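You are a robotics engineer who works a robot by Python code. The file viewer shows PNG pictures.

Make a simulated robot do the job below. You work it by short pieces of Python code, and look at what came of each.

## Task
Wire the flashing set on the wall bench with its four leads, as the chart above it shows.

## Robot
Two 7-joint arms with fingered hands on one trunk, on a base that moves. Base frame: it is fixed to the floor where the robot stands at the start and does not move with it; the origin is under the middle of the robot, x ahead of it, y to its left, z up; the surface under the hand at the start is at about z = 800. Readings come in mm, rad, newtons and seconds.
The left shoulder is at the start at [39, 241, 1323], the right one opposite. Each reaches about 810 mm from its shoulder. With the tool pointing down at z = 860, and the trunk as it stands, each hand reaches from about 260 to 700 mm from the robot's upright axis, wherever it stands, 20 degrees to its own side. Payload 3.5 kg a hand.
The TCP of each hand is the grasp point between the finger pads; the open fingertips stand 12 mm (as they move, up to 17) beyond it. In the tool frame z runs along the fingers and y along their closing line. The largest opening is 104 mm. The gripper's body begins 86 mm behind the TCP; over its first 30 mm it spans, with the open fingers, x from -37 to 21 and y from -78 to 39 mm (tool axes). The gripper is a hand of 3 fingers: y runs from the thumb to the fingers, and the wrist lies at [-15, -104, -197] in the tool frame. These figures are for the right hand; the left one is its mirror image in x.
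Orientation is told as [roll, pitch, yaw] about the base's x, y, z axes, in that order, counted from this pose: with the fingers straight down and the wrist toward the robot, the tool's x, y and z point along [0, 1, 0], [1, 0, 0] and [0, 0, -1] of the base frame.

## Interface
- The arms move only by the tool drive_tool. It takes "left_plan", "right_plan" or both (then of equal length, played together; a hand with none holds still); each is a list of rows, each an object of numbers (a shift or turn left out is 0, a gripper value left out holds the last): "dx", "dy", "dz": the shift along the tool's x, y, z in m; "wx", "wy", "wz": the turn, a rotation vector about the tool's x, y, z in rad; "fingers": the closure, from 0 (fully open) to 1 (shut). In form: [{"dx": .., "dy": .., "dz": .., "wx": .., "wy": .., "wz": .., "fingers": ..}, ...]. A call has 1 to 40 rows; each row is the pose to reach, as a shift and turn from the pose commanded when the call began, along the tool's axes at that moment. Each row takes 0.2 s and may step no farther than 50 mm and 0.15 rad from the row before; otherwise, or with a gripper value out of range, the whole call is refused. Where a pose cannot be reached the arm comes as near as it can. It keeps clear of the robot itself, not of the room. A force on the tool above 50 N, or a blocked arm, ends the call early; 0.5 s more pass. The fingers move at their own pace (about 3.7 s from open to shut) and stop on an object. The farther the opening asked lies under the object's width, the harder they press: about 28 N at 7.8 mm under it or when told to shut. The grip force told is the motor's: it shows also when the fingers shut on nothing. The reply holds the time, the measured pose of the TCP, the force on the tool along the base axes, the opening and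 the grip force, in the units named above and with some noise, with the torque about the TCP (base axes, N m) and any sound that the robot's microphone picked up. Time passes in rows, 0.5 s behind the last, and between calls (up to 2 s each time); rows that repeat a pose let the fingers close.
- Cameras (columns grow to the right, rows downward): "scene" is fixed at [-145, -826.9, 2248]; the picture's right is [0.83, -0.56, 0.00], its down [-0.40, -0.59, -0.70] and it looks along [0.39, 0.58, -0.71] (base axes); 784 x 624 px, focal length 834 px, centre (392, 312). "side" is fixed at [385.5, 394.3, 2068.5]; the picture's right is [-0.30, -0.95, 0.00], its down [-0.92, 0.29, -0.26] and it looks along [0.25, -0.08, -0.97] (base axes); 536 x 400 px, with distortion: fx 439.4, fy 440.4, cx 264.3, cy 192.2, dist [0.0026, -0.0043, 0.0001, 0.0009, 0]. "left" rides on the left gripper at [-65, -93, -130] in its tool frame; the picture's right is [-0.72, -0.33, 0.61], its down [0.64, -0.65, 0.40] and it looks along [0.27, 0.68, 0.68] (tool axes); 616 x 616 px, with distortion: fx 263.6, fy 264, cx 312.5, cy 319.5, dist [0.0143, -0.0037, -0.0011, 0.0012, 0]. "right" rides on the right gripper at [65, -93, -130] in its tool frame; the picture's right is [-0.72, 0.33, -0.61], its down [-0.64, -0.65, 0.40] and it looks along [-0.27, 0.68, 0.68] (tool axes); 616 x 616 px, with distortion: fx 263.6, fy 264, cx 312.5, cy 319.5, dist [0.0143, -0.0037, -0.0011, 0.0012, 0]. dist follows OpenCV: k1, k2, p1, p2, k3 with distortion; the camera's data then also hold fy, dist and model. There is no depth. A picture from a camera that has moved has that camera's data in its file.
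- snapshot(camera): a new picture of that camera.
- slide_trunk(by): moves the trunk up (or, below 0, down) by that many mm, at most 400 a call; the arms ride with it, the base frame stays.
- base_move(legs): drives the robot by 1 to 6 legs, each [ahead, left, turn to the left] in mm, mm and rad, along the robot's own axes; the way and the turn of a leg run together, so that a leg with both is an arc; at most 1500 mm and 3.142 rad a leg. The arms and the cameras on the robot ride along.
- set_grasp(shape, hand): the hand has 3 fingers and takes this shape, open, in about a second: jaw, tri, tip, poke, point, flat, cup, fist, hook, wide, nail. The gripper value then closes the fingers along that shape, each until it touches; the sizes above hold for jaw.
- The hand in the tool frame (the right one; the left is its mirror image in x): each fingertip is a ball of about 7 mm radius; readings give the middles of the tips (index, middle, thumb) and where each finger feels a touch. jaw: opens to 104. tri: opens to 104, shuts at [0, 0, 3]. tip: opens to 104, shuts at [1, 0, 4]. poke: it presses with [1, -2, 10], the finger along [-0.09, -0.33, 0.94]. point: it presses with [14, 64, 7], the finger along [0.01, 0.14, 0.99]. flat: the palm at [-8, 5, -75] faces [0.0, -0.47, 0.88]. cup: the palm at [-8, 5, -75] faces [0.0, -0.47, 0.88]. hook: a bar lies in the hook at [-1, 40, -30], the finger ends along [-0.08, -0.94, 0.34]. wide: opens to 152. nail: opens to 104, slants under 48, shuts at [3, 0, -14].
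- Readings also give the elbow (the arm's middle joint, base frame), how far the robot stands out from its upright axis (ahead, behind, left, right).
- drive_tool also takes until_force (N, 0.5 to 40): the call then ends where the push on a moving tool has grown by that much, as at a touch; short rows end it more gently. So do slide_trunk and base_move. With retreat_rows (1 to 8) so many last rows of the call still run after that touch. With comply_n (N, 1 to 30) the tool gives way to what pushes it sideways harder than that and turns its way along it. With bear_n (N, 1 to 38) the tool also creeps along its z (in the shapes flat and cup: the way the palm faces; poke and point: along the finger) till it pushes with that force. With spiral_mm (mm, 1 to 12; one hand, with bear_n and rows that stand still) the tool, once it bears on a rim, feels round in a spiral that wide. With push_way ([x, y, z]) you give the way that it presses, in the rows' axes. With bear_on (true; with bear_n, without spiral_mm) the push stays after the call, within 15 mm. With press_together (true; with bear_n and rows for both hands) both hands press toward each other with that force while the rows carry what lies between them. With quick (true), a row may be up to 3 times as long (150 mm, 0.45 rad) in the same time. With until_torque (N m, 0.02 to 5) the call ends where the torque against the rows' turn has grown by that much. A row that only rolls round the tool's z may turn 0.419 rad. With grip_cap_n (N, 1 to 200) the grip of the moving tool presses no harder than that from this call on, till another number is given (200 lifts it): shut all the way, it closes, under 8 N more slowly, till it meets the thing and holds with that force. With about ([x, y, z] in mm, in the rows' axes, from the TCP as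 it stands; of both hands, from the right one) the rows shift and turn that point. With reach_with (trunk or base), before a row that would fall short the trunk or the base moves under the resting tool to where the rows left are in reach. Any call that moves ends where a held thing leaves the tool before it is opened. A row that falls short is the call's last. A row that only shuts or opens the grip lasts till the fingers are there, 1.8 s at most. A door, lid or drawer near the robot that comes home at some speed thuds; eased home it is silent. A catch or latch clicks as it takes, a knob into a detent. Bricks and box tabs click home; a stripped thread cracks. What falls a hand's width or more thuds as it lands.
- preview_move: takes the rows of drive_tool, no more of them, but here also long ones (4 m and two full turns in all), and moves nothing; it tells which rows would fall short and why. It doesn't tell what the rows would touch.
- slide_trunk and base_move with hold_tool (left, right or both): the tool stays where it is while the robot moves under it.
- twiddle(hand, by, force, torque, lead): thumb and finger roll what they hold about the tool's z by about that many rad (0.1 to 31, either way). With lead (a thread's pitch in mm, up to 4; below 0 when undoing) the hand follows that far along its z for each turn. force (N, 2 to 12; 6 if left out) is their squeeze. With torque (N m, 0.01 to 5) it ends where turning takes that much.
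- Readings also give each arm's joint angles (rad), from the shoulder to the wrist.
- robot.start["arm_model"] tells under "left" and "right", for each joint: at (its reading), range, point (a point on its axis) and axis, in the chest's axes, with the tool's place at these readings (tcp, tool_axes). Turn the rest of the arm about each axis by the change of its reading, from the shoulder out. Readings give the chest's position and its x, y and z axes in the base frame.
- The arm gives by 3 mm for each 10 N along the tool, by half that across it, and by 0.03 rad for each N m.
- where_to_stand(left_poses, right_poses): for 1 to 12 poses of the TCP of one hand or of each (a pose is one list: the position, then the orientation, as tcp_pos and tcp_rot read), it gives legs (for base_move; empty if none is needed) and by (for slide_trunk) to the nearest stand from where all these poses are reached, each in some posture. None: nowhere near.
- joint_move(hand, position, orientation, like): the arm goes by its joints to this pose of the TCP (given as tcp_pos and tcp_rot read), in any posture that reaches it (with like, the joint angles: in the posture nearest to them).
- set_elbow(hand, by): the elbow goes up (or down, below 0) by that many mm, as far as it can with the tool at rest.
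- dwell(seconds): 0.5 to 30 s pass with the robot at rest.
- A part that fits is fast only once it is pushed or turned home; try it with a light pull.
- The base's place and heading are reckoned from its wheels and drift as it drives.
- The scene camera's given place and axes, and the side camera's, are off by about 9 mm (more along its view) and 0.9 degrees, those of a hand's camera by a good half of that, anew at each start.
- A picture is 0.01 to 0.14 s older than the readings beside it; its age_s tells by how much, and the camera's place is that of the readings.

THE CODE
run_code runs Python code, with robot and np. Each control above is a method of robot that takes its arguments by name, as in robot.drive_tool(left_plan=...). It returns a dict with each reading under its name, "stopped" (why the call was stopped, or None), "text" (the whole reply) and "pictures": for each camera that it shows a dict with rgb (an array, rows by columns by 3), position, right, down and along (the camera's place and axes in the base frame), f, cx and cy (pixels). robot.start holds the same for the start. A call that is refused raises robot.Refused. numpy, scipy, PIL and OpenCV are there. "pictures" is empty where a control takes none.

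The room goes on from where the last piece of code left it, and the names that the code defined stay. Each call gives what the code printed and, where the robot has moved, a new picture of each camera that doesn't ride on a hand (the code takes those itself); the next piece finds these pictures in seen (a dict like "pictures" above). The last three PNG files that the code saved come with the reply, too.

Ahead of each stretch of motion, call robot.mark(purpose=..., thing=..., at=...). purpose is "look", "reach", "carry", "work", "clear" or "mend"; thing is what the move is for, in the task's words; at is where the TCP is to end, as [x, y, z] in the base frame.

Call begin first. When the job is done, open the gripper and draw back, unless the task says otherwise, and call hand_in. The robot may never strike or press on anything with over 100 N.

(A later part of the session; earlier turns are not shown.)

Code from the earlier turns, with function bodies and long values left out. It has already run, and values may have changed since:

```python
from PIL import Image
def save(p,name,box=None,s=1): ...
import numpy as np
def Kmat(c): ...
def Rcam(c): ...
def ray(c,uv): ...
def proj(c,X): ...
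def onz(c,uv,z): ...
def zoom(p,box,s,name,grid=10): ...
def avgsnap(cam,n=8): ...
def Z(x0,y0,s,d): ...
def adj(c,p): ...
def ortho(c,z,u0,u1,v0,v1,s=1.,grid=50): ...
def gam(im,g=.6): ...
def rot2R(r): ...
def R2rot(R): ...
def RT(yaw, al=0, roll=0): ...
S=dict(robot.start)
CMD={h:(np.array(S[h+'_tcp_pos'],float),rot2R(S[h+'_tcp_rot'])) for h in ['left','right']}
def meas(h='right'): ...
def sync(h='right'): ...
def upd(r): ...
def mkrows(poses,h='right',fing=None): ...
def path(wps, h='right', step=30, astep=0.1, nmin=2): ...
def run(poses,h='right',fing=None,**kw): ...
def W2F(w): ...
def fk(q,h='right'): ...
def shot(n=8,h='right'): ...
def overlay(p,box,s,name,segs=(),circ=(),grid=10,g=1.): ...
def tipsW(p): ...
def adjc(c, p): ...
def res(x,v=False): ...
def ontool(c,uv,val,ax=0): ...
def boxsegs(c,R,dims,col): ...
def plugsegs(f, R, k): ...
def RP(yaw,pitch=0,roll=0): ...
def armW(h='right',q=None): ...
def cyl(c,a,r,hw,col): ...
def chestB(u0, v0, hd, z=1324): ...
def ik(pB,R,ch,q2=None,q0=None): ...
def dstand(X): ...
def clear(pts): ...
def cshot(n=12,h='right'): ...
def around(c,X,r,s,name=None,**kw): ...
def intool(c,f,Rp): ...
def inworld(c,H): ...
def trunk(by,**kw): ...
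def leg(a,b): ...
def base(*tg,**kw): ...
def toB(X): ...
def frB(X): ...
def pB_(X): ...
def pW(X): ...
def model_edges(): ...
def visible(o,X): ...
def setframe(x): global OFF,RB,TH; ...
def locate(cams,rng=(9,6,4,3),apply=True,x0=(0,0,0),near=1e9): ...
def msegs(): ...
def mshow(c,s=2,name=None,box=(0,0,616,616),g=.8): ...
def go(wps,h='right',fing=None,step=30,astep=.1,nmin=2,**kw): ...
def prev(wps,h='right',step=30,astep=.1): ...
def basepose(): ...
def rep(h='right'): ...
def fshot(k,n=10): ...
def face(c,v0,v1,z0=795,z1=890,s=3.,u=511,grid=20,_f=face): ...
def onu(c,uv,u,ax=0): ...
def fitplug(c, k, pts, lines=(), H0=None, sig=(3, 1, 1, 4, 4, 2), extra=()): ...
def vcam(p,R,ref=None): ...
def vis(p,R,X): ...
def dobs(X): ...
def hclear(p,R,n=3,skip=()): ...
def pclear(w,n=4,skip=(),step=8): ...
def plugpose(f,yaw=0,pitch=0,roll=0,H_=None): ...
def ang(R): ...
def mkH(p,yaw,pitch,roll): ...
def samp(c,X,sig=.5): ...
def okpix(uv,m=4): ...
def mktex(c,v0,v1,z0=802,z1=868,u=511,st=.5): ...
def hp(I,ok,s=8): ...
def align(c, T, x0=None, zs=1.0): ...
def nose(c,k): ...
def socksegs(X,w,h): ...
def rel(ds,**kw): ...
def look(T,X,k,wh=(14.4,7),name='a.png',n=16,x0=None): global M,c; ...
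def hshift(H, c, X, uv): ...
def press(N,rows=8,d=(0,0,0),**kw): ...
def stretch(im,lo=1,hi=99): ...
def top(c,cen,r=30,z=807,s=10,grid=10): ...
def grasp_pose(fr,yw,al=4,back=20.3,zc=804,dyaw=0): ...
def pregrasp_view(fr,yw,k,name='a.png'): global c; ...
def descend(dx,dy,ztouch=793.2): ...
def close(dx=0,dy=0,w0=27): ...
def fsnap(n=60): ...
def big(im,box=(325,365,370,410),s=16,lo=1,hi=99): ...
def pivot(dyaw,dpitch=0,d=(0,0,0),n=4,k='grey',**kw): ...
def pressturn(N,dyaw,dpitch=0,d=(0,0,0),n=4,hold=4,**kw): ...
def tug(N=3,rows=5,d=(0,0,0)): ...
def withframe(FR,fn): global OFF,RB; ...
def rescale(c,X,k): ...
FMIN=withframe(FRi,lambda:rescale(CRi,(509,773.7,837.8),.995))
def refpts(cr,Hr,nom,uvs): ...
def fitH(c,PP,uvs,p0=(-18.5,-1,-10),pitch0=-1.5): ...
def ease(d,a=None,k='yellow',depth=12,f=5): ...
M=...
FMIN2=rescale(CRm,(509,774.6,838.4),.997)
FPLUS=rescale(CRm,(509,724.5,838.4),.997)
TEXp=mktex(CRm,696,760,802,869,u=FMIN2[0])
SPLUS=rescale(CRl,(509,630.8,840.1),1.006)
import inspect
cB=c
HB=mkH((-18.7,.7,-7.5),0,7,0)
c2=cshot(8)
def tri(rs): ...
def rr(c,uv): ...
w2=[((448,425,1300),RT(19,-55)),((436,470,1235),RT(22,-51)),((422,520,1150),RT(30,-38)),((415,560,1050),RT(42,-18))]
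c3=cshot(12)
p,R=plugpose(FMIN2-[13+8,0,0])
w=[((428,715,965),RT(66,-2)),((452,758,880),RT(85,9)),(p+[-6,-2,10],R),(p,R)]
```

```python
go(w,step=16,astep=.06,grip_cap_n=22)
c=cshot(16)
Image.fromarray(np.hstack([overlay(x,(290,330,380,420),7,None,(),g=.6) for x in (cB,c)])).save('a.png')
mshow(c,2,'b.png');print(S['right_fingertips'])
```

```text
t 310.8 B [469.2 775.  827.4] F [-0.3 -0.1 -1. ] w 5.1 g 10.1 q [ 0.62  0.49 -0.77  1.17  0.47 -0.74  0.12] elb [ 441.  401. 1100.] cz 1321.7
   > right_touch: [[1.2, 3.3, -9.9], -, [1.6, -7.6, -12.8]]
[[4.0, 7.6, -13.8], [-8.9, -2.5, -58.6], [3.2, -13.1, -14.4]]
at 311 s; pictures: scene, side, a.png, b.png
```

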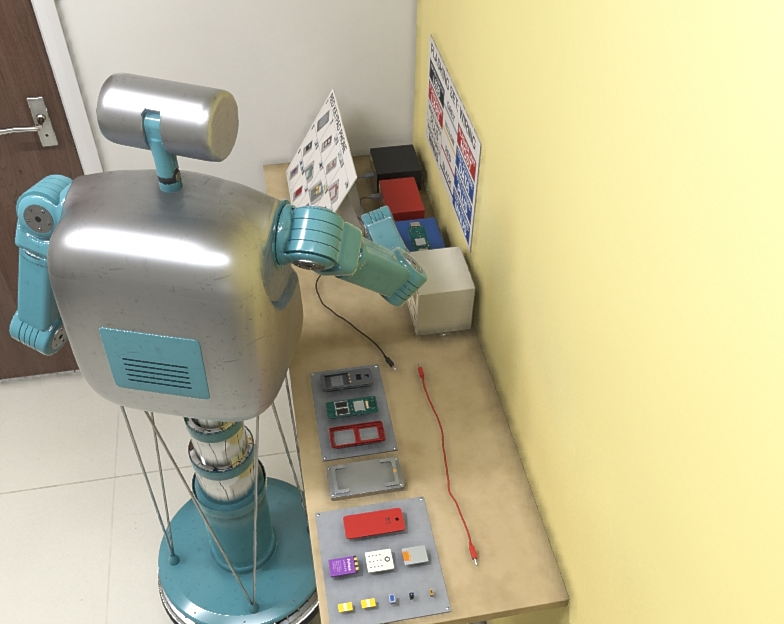

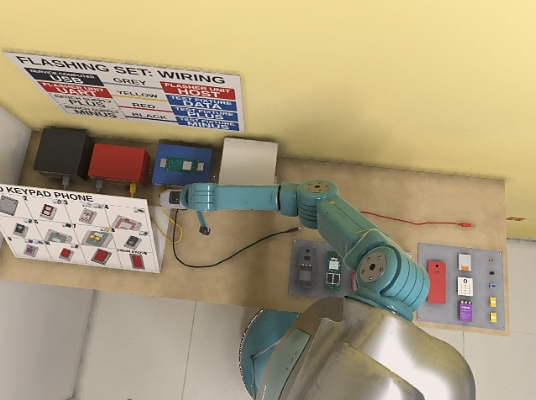

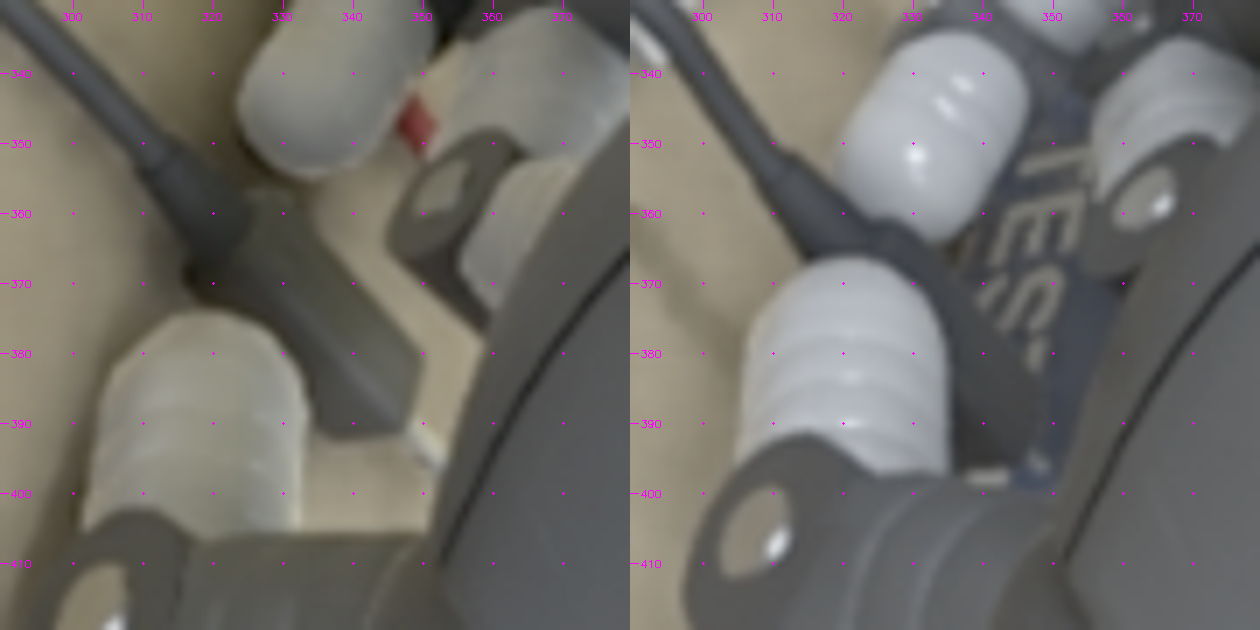

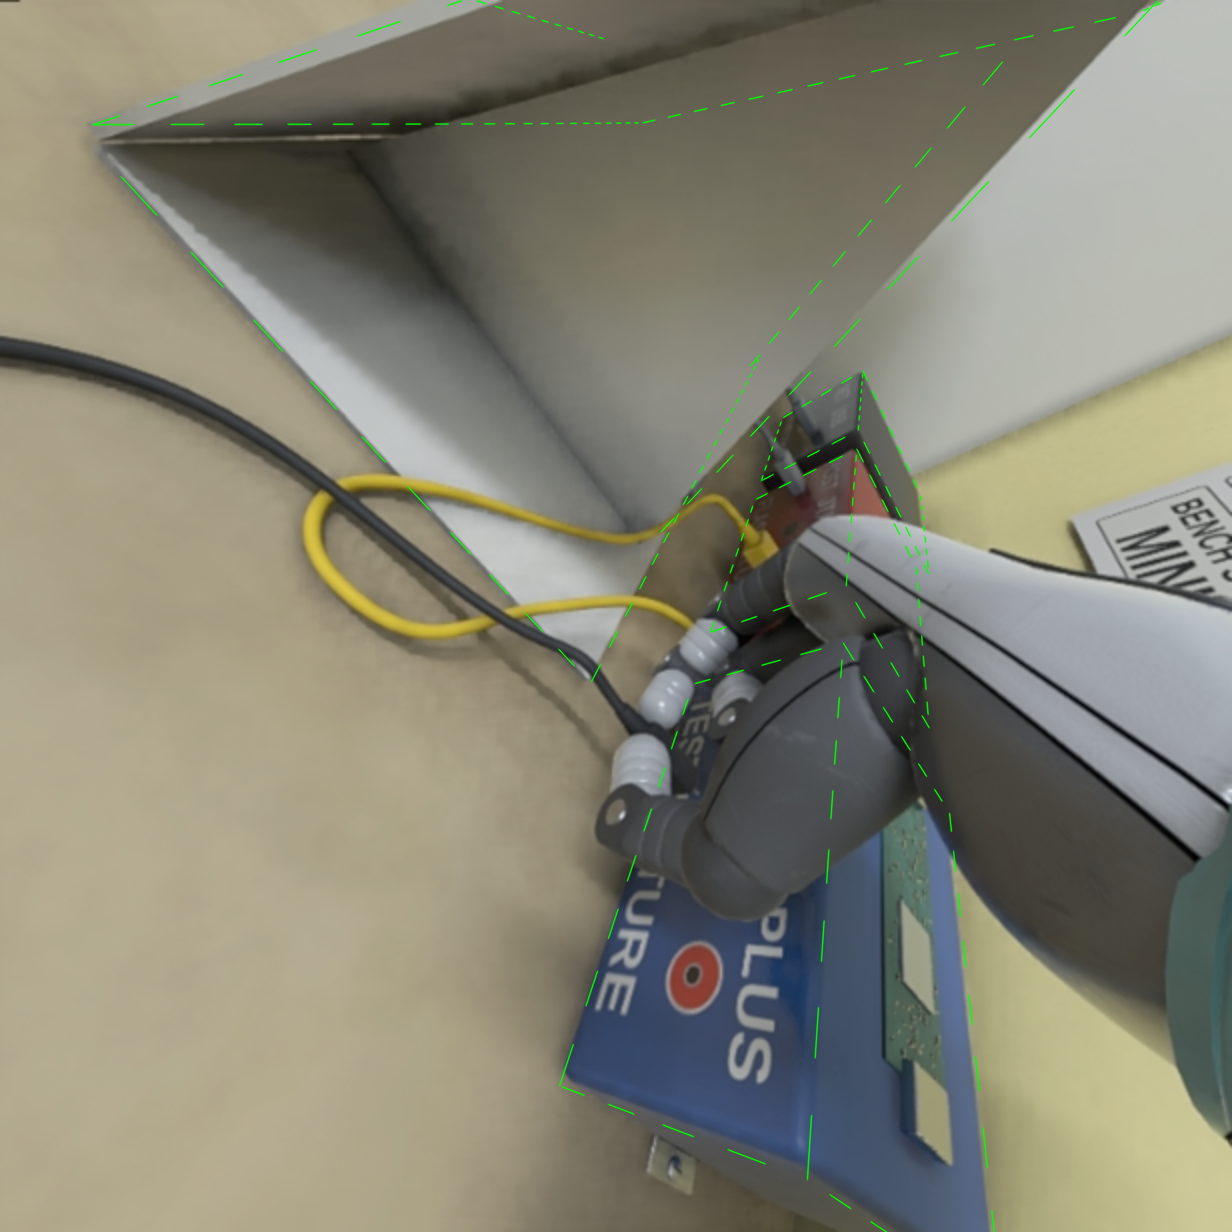

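```python
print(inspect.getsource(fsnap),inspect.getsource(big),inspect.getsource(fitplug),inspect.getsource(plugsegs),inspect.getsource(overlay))
im=fsnap(80)
```

```text
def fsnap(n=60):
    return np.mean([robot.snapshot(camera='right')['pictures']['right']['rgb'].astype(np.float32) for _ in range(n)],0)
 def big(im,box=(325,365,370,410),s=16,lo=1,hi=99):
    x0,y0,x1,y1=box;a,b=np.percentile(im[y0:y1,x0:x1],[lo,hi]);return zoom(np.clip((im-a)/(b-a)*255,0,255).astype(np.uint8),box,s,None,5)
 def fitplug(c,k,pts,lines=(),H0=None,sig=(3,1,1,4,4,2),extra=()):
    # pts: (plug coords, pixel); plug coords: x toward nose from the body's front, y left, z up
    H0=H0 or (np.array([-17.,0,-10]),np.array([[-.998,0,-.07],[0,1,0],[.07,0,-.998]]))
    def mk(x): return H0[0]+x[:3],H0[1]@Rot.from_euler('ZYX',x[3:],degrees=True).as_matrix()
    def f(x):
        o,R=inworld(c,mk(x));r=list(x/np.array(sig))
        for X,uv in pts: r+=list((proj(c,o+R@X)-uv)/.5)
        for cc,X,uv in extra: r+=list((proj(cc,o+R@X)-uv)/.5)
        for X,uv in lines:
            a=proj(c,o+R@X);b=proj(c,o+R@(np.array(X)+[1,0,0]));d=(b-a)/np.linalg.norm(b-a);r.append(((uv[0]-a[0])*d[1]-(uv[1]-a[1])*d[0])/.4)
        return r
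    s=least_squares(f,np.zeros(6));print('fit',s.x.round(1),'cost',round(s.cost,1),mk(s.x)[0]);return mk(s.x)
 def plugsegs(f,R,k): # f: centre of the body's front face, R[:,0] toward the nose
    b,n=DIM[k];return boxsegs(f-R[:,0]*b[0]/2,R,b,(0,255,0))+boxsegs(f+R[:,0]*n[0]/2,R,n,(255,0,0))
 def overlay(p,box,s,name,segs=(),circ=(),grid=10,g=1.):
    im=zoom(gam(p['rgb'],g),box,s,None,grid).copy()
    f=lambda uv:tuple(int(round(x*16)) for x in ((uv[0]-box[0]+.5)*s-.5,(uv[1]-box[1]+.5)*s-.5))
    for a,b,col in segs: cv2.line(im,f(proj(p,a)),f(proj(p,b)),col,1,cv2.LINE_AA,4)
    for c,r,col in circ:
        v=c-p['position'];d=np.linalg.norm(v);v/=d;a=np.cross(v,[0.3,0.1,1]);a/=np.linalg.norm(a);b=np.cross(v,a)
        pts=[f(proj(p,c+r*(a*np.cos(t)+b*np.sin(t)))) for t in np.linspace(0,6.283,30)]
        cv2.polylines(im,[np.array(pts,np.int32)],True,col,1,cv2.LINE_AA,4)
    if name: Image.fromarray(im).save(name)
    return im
at 311 s; pictures: none, as the robot has not moved
```

```python
bx=(305,345,360,403)
Image.fromarray(np.hstack([big(cB['rgb'].astype(float),bx,14,1,80),big(im,bx,14,1,55)])).save('a.png')
d=im[...,2]-im[...,0];Image.fromarray(np.hstack([overlay(cB,bx,14,None,plugsegs(*inworld(cB,HB),'banana'),g=.6),big(np.dstack([d]*3),bx,14,30,99)])).save('b.png')
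```

```text
at 311 s; pictures: a.png, b.png
```

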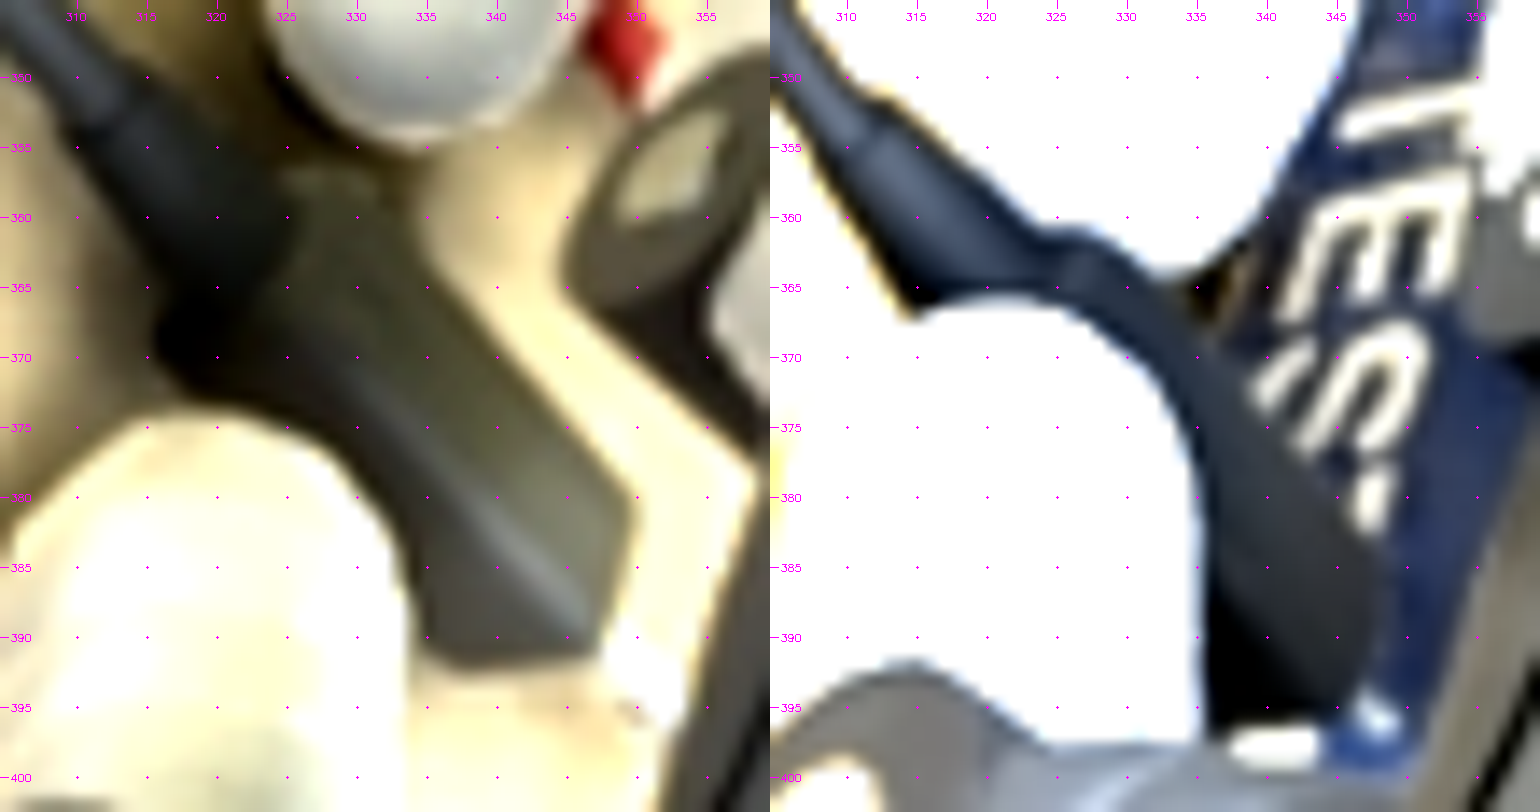

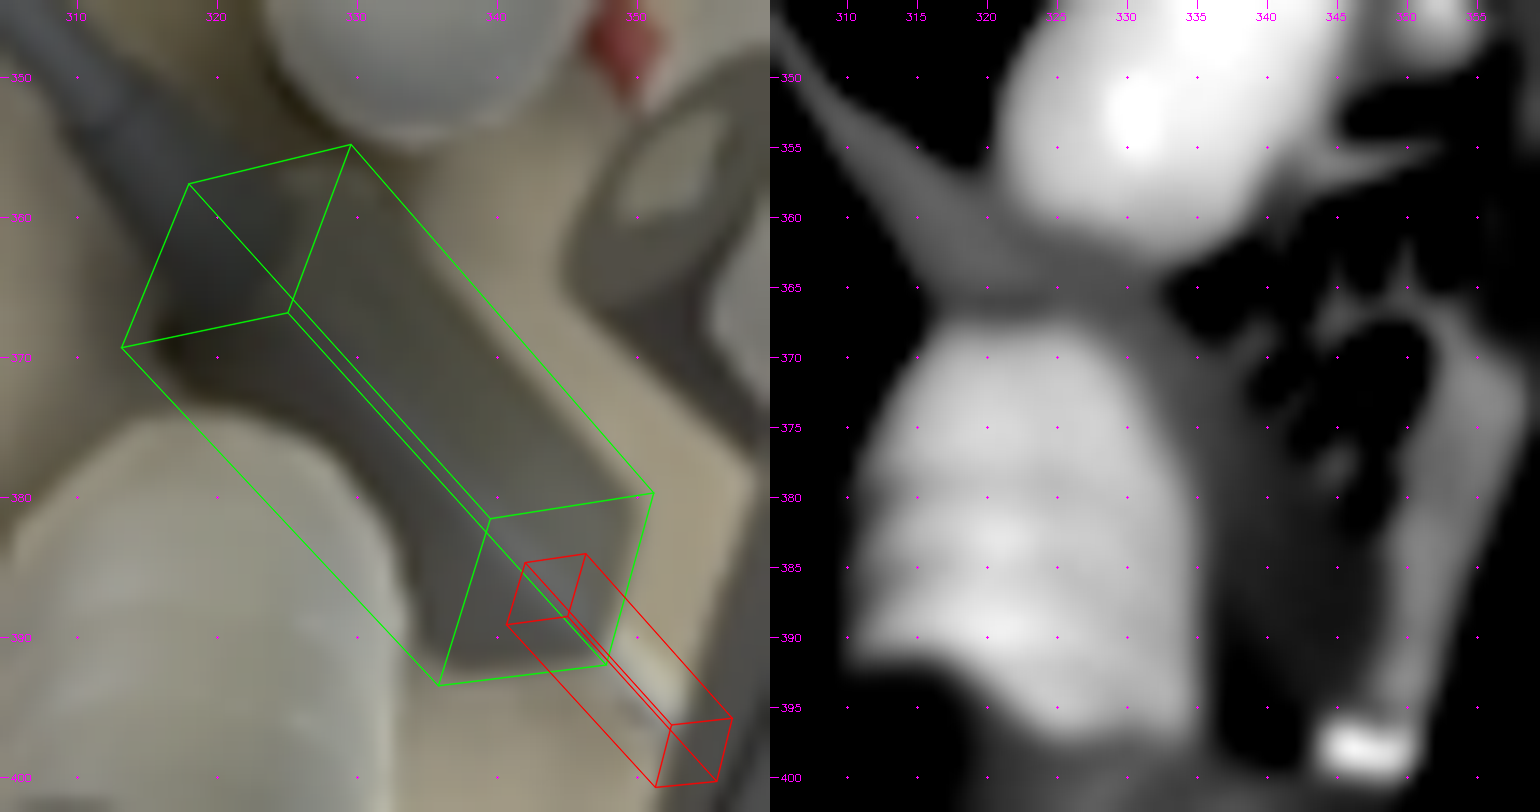

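```python
nomB=[(-37,0,0),(-25,4.2,4.2),(0,4.2,4.2),(0,-4.2,4.2),(0,-4.2,-4.2)]
PPB=refpts(cB,HB,nomB,[(311.7,351.7),(330.5,357),(350,380.3),(347.3,391),(337,392.3)]);print(PPB.round(1))
print('after lift');H1=fitH(c,PPB,[(310.7,354.5),(327,360.3),(349.2,382.5),(346.7,393),(336.5,395)],(-18.7,-1.3,-7.5),7)
H=fitH(c,PPB,[(310.8,353.6),None,(348.5,384.5),(346,395),(335.7,396.6)],(-18.7,-1.8,-7.5),7)
d=look(TEXp,FMIN2,'banana',(5.5,5.5))
print(M(FPLUS).round(1),onu(c,(346.5,487.3),508.6).round(1))
Image.fromarray(face(c,690,770,800,880,8,M(FPLUS)[0],10)).save('b.png')
```

```text
[[-35.4  -0.7   0.5]
 [-23.8   3.9   4.9]
 [ -0.2   4.3   4.1]
 [ -0.1  -4.    4.2]
 [ -0.   -3.9  -4. ]]
after lift
fit [-0.2  0.3  0.3  0.6 -1.3 -1. ] cost 10.1 [-18.899  -0.968  -7.159]
fit [-0.3 -0.4  0.5 -2.8 -0.2 -0.6] cost 1.1 [-18.976  -2.183  -7.033]
align [-0.02  0.88 -0.46  0.07  0.01 -0.06] ncc 0.936 area 3178.5
socket [508.6 775.2 838.5] nose [498.7 772.  836.7] [-2.8  0.1 -0.7] diff [9.9  3.14 1.8 ] arm (101, 353)
[508.5 725.2 838.4] [508.6 725.3 838.5]
at 311 s; pictures: a.png, b.png
```

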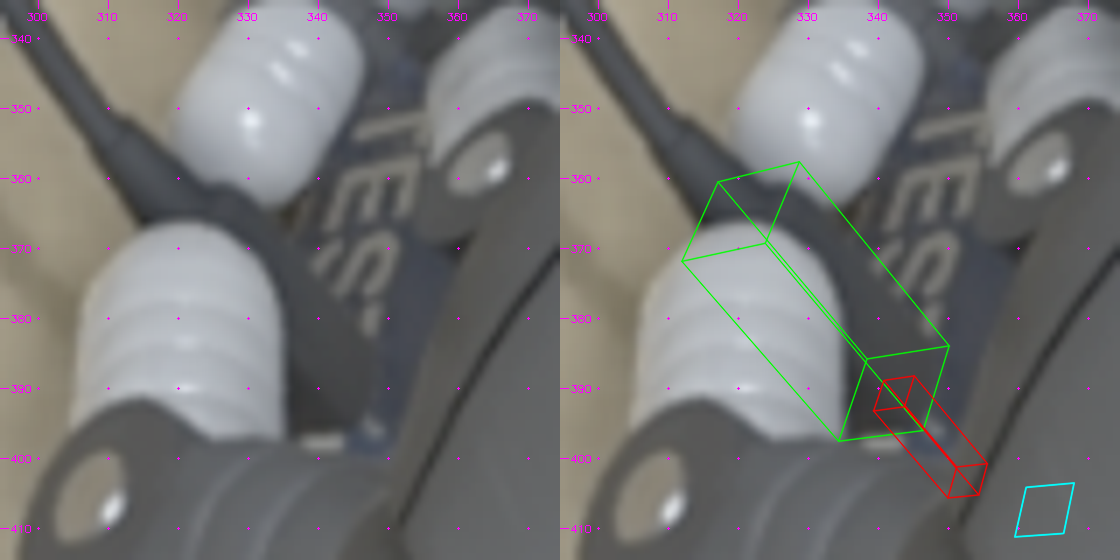

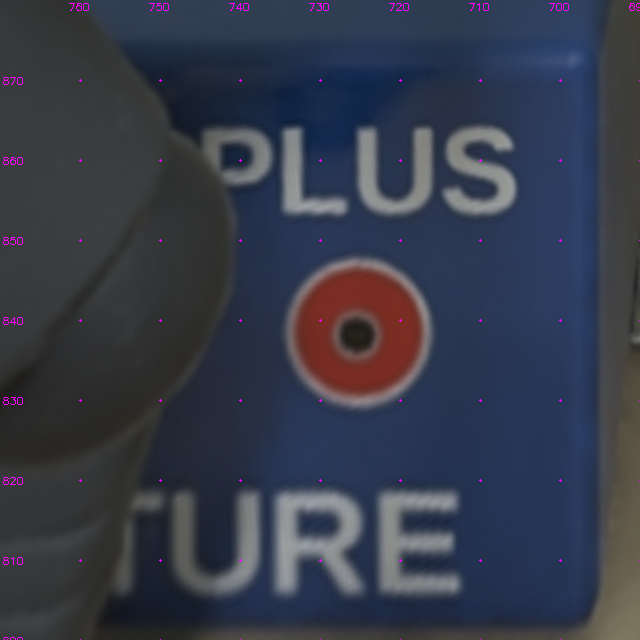

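```python
robot.mark(purpose='work',thing='black lead, plug into the fixture MINUS',at=pW(np.array([490,777,829.])).round().tolist())
nn,a=nose(c,'banana');p0=pB_(meas()[0]);d0=d.copy()
ease(d,a,k='banana',depth=14,f=4)
print('in',(pB_(meas()[0])-p0-d0).round(1))
c=cshot(16);Image.fromarray(np.hstack([overlay(c,(295,335,375,415),7,None,sg,g=.55) for sg in ((),plugsegs(*inworld(c,H),'banana'))])).save('a.png')
```

```text
t 313.8 B [481.9 776.  829. ] F [ 0.4 -1.9  0.9] w 4.1 g 22.2 q [ 0.64  0.51 -0.79  1.13  0.56 -0.7   0.02] elb [ 448.  403. 1105.] cz 1321.7
   > right_touch: [[1.3, 3.4, -9.4], -, [0.0, -7.1, -9.6]]
   > stopped in row 12 (right hand): the force on the tool changed by as much as was asked; the commanded pose now lies on the row's line, as far along as the tool got
in [ 2.8 -2.2 -0.2]
at 314 s; pictures: scene, side, a.png
```

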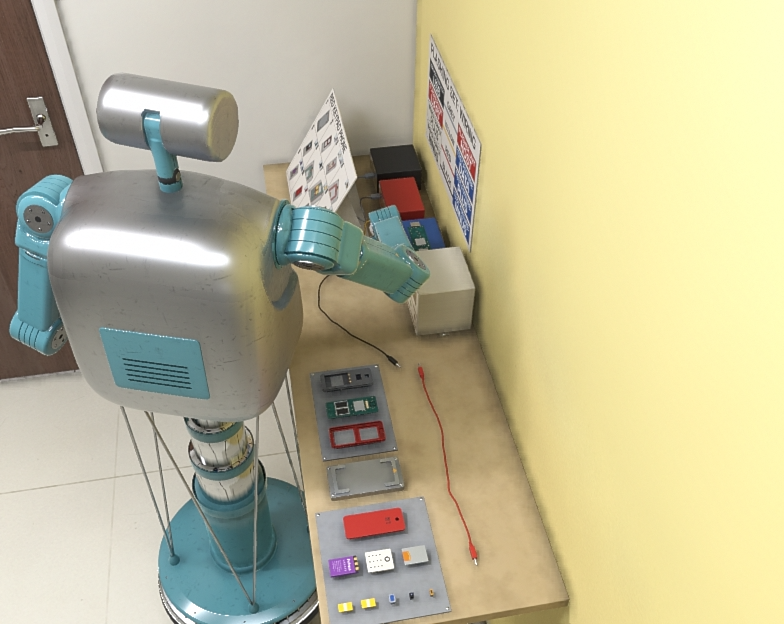

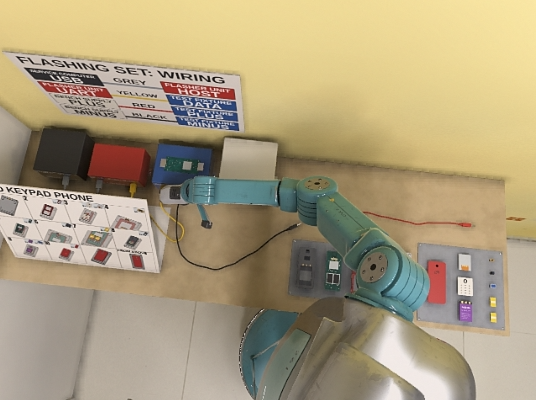

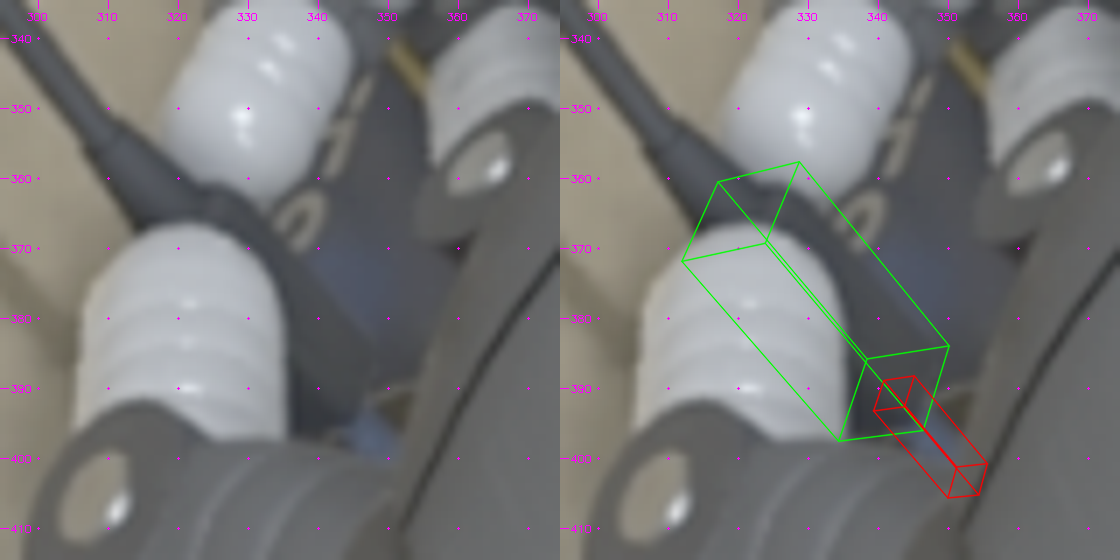

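```python
d=look(TEXp,FMIN2,'banana',(5.5,5.5))
im=fsnap(60);Image.fromarray(big(im,(305,345,362,405),14,1,60)).save('b.png');print(toB(S['right_ft_torque']))
```

```text
align [ 0.84  1.07 -0.12  0.07  0.02 -0.14] ncc 0.937 area 3114.25
socket [509.5 775.4 838.8] nose [512.4 775.  839. ] [-0.4 -0.3 -0.5] diff [-2.91  0.36 -0.14] arm (104, 352)
[ 0.008 -0.018 -0.07 ]
at 314 s; pictures: a.png, b.png
```

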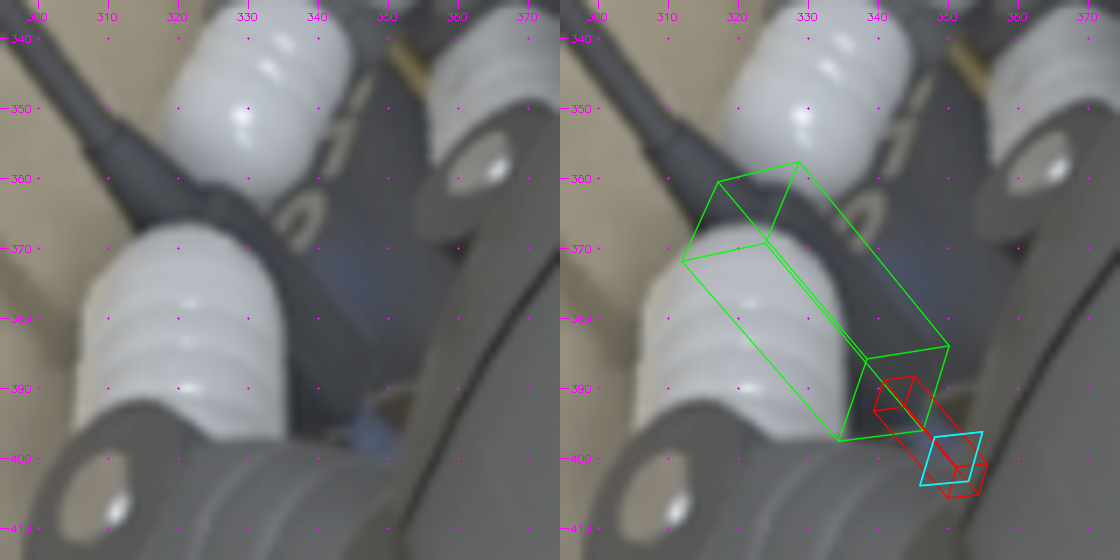

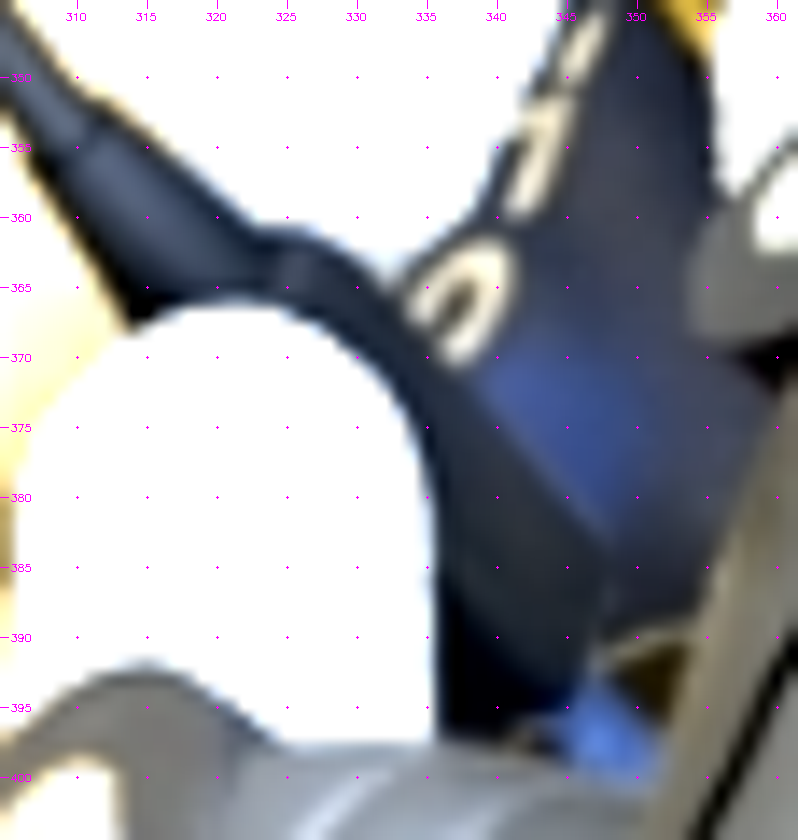

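```python
press(14,rows=8,d=(0,-.9,.3),grip_cap_n=26)
d=look(TEXp,FMIN2,'banana',(5.5,5.5))
im=fsnap(40);Image.fromarray(big(im,(305,345,362,405),14,1,60)).save('b.png');print(toB(S['right_ft_torque']))
```

```text
t 315.9 B [492.5 777.3 829.1] F [-9.1 -2.   0.4] w 4.2 g 25.9 q [ 0.66  0.52 -0.79  1.09  0.62 -0.68 -0.03] elb [ 448.  409. 1110.] cz 1321.7
   > meanF B [-9.7 -0.2  0.1]
   > right_touch: [[1.1, 3.3, -9.2], -, [1.0, -7.8, -10.5]]
   > heard: snap
align [ 1.38  1.38 -0.35  0.01  0.03 -0.05] ncc 0.926 area 3022.0
socket [510.  775.7 838.5] nose [522.9 775.9 839. ] [-0.1  0.1 -0.4] diff [-12.87  -0.26  -0.41] arm (108, 350)
[ 0.055 -0.074 -0.04 ]
at 316 s; pictures: scene, side, a.png, b.png
```

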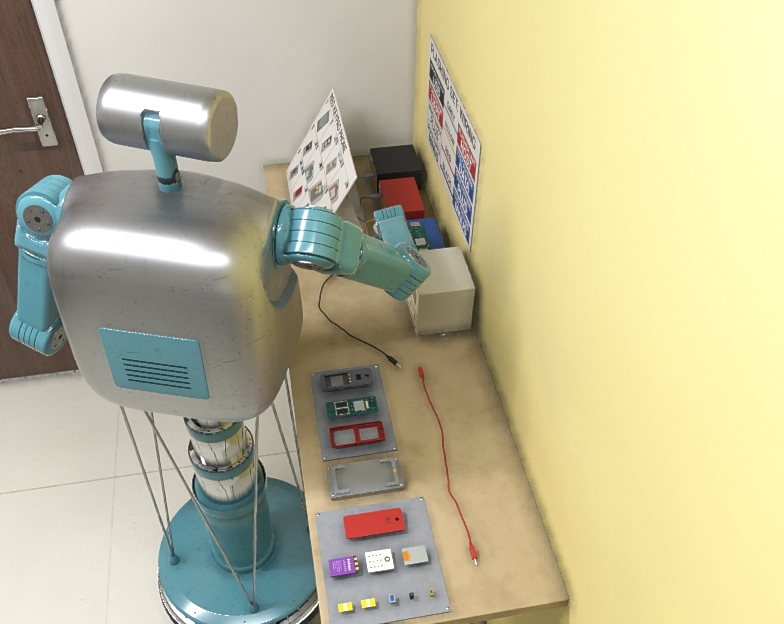

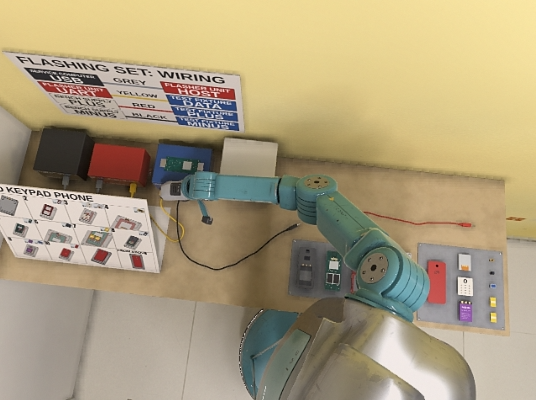

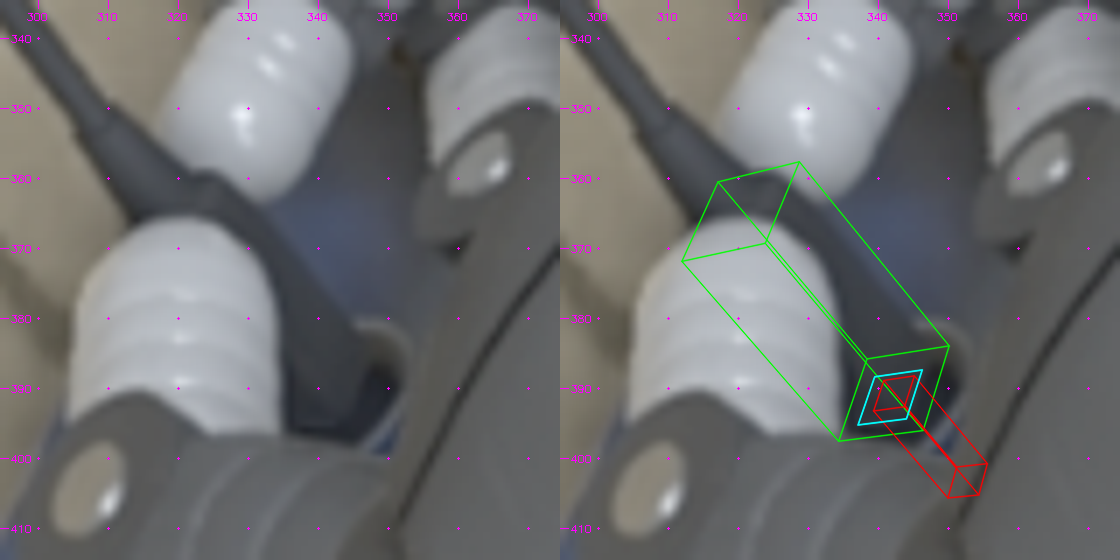

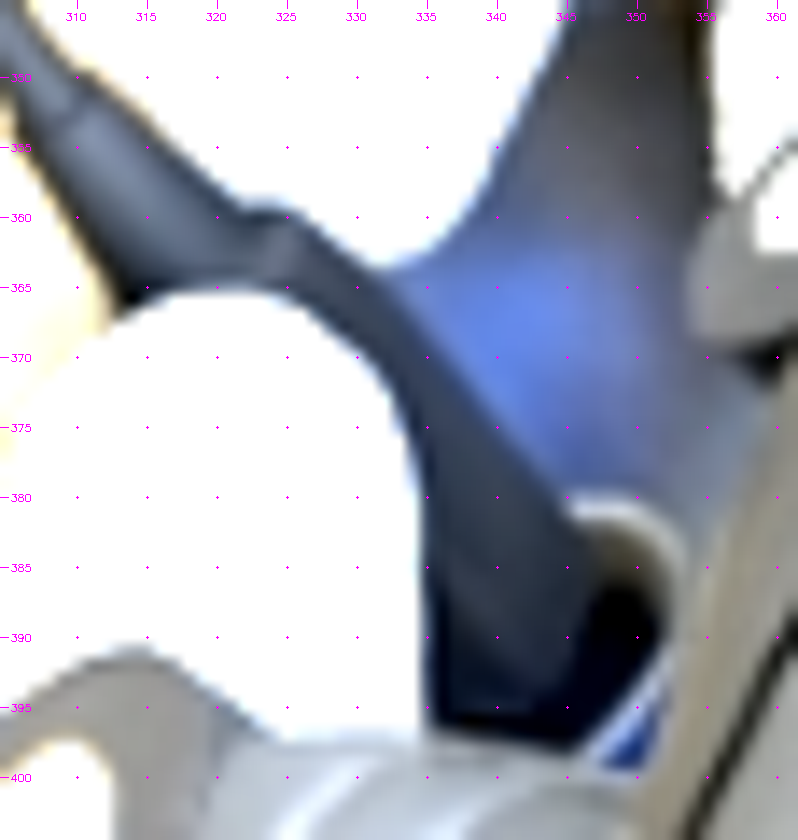

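```python
press(14,rows=4,d=(0,-.4,0))
c=cshot(12);im=fsnap(20)
tug()
d=look(TEXp,FMIN2,'banana',(5.5,5.5),name=None)
im2=fsnap(20);Image.fromarray(np.hstack([big(x,(305,345,362,405),12,1,60) for x in (im,im2)])).save('b.png')
```

```text
t 316.9 B [494.1 776.8 829.4] F [-13.8  -1.    1.1] w 4.2 g 25.7 q [ 0.66  0.52 -0.79  1.09  0.63 -0.68 -0.04] elb [ 452.  404. 1110.] cz 1321.9
   > meanF B [-12.   -1.    0.5]
   > right_touch: [[1.6, 3.4, -9.4], -, [0.9, -7.1, -8.5]]
t 318.1 B [492.9 775.  829.7] F [3.6 0.4 0.5] w 3.1 g 25.9 q [ 0.65  0.52 -0.78  1.12  0.59 -0.7  -0.  ] elb [ 450.  403. 1108.] cz 1322.8
   > meanF B [0.5 1.5 0.1]
   > right_touch: [[-0.1, 2.4, -9.2], -, [-0.8, -5.6, -9.9]]
align [ 1.45  1.38  0.23  0.03  0.04 -0.07] ncc 0.942 area 2908.25
socket [510.1 775.7 839.1] nose [521.2 773.6 840.1] [-0.5 -0.2 -0.7] diff [-11.13   2.13  -0.98] arm (108, 352)
at 318 s; pictures: scene, side, b.png
```

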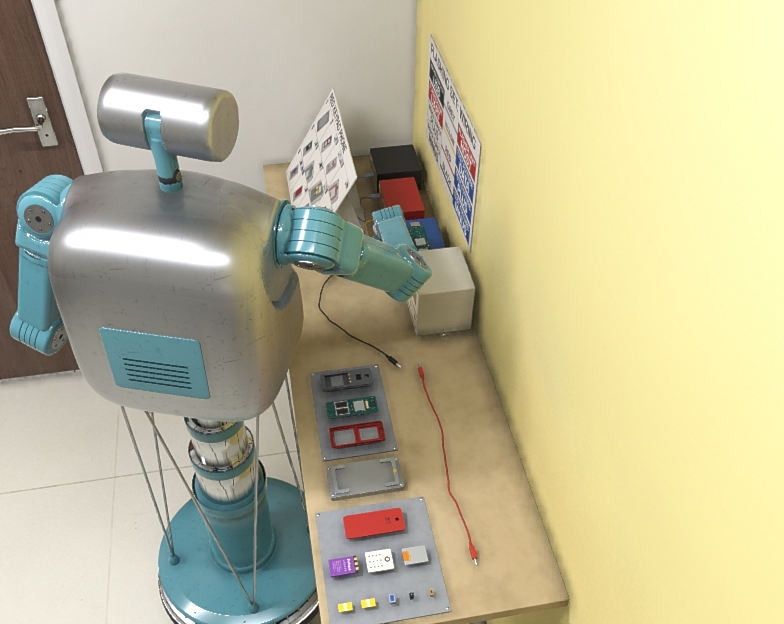

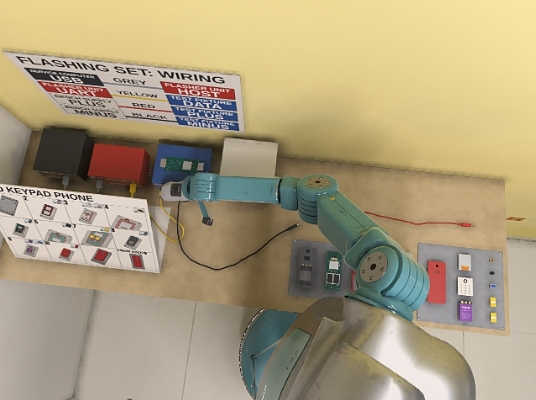

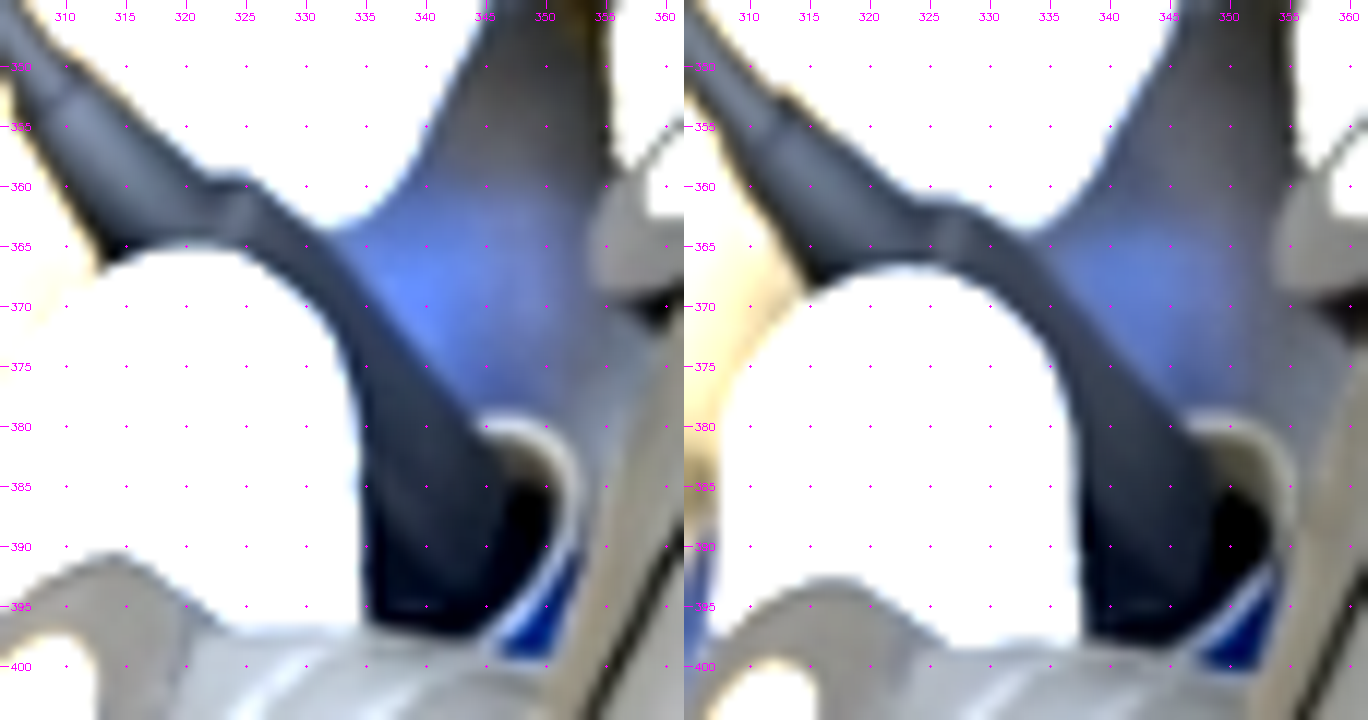

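```python
sd=fshot('side',12);sc=fshot('scene',12)
Image.fromarray(np.hstack([top(x,(455,425),55,805,6) for x in (sd,sc)])).save('a.png')
```

```text
at 318 s; pictures: a.png
```

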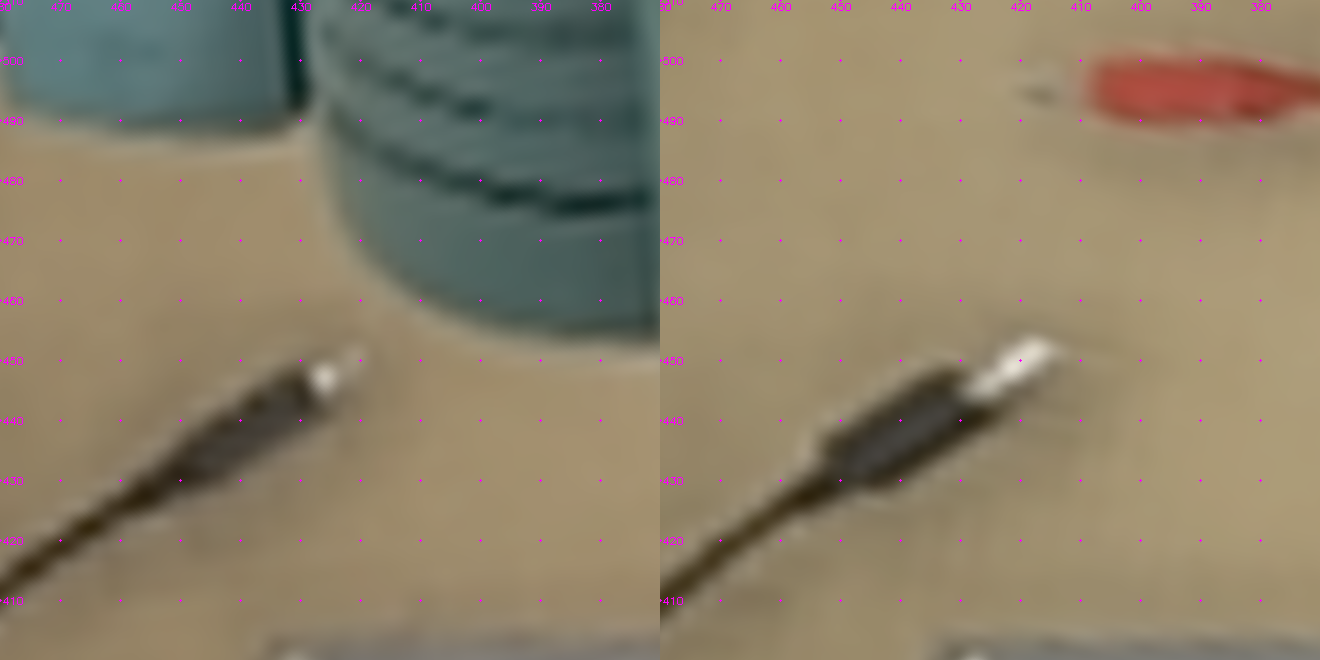

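```python
robot.mark(purpose='clear',thing='black lead, plug in the fixture MINUS',at=pW(np.array([480,775,860.])).round().tolist())
run([CMD['right']],fing=W2F(21));sync()
fr=np.array([444.7,427.]);yw=-59
t,Rg=grasp_pose(fr,yw,14,back=21)
p=pB_(CMD['right'][0]);R=CMD['right'][1]
w=[(p+[-4,0,14],R),(p+[-12,-4,36],R)]
wb=[((466,720,872),RT(90,12)),((462,585,848),RT(88,13))]
wc=[((448,500,845),RT(55,13)),(t+[0,0,30],Rg)]
print(t,prev(w+wb+wc),pclear(w+wb+wc,6,skip=('nose',)))
go(w,step=12)
robot.mark(purpose='reach',thing='black lead, second plug',at=pW(t).round().tolist())
go(wb,step=26)
CS=cshot(20);mshow(CS,2,'b.png')
Image.fromarray(face(CS,500,640,795,900,7,509.5,10)).save('a.png')
```

```text
t 319.9 B [492.7 775.  829.6] F [ 0.1  0.2 -0.7] w 20.7 g 0.0 q [ 0.65  0.52 -0.78  1.12  0.59 -0.7  -0.01] elb [ 451.  404. 1111.] cz 1322.8
   > meanF B [ 0.3 -0.1  0.1]
[437.011 440.379 794.053] True [(6, ('mPIP', 'boxb')), (9, ('mDIP', 'boxb')), (13, ('tIP', 'boxb')), (17, ('thenar', 'boxb')), (18, ('iDIP', 'boxb')), (19, ('knuck', 'boxb'))]
t 321.4 B [476.6 770.8 866. ] F [-0.2  0.1 -0.1] w 20.8 g 0.0 q [ 0.63  0.57 -0.76  1.31  0.55 -0.83  0.08] elb [ 460.  389. 1110.] cz 1322.8
t 323.8 B [458.8 585.7 847.7] F [-0.4  0.4  0.2] w 20.8 g 0.0 q [ 0.    0.94 -0.58  1.96  0.19 -0.84  0.52] elb [ 492.  225. 1127.] cz 1322.8
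at 324 s; pictures: scene, side, b.png, a.png
```

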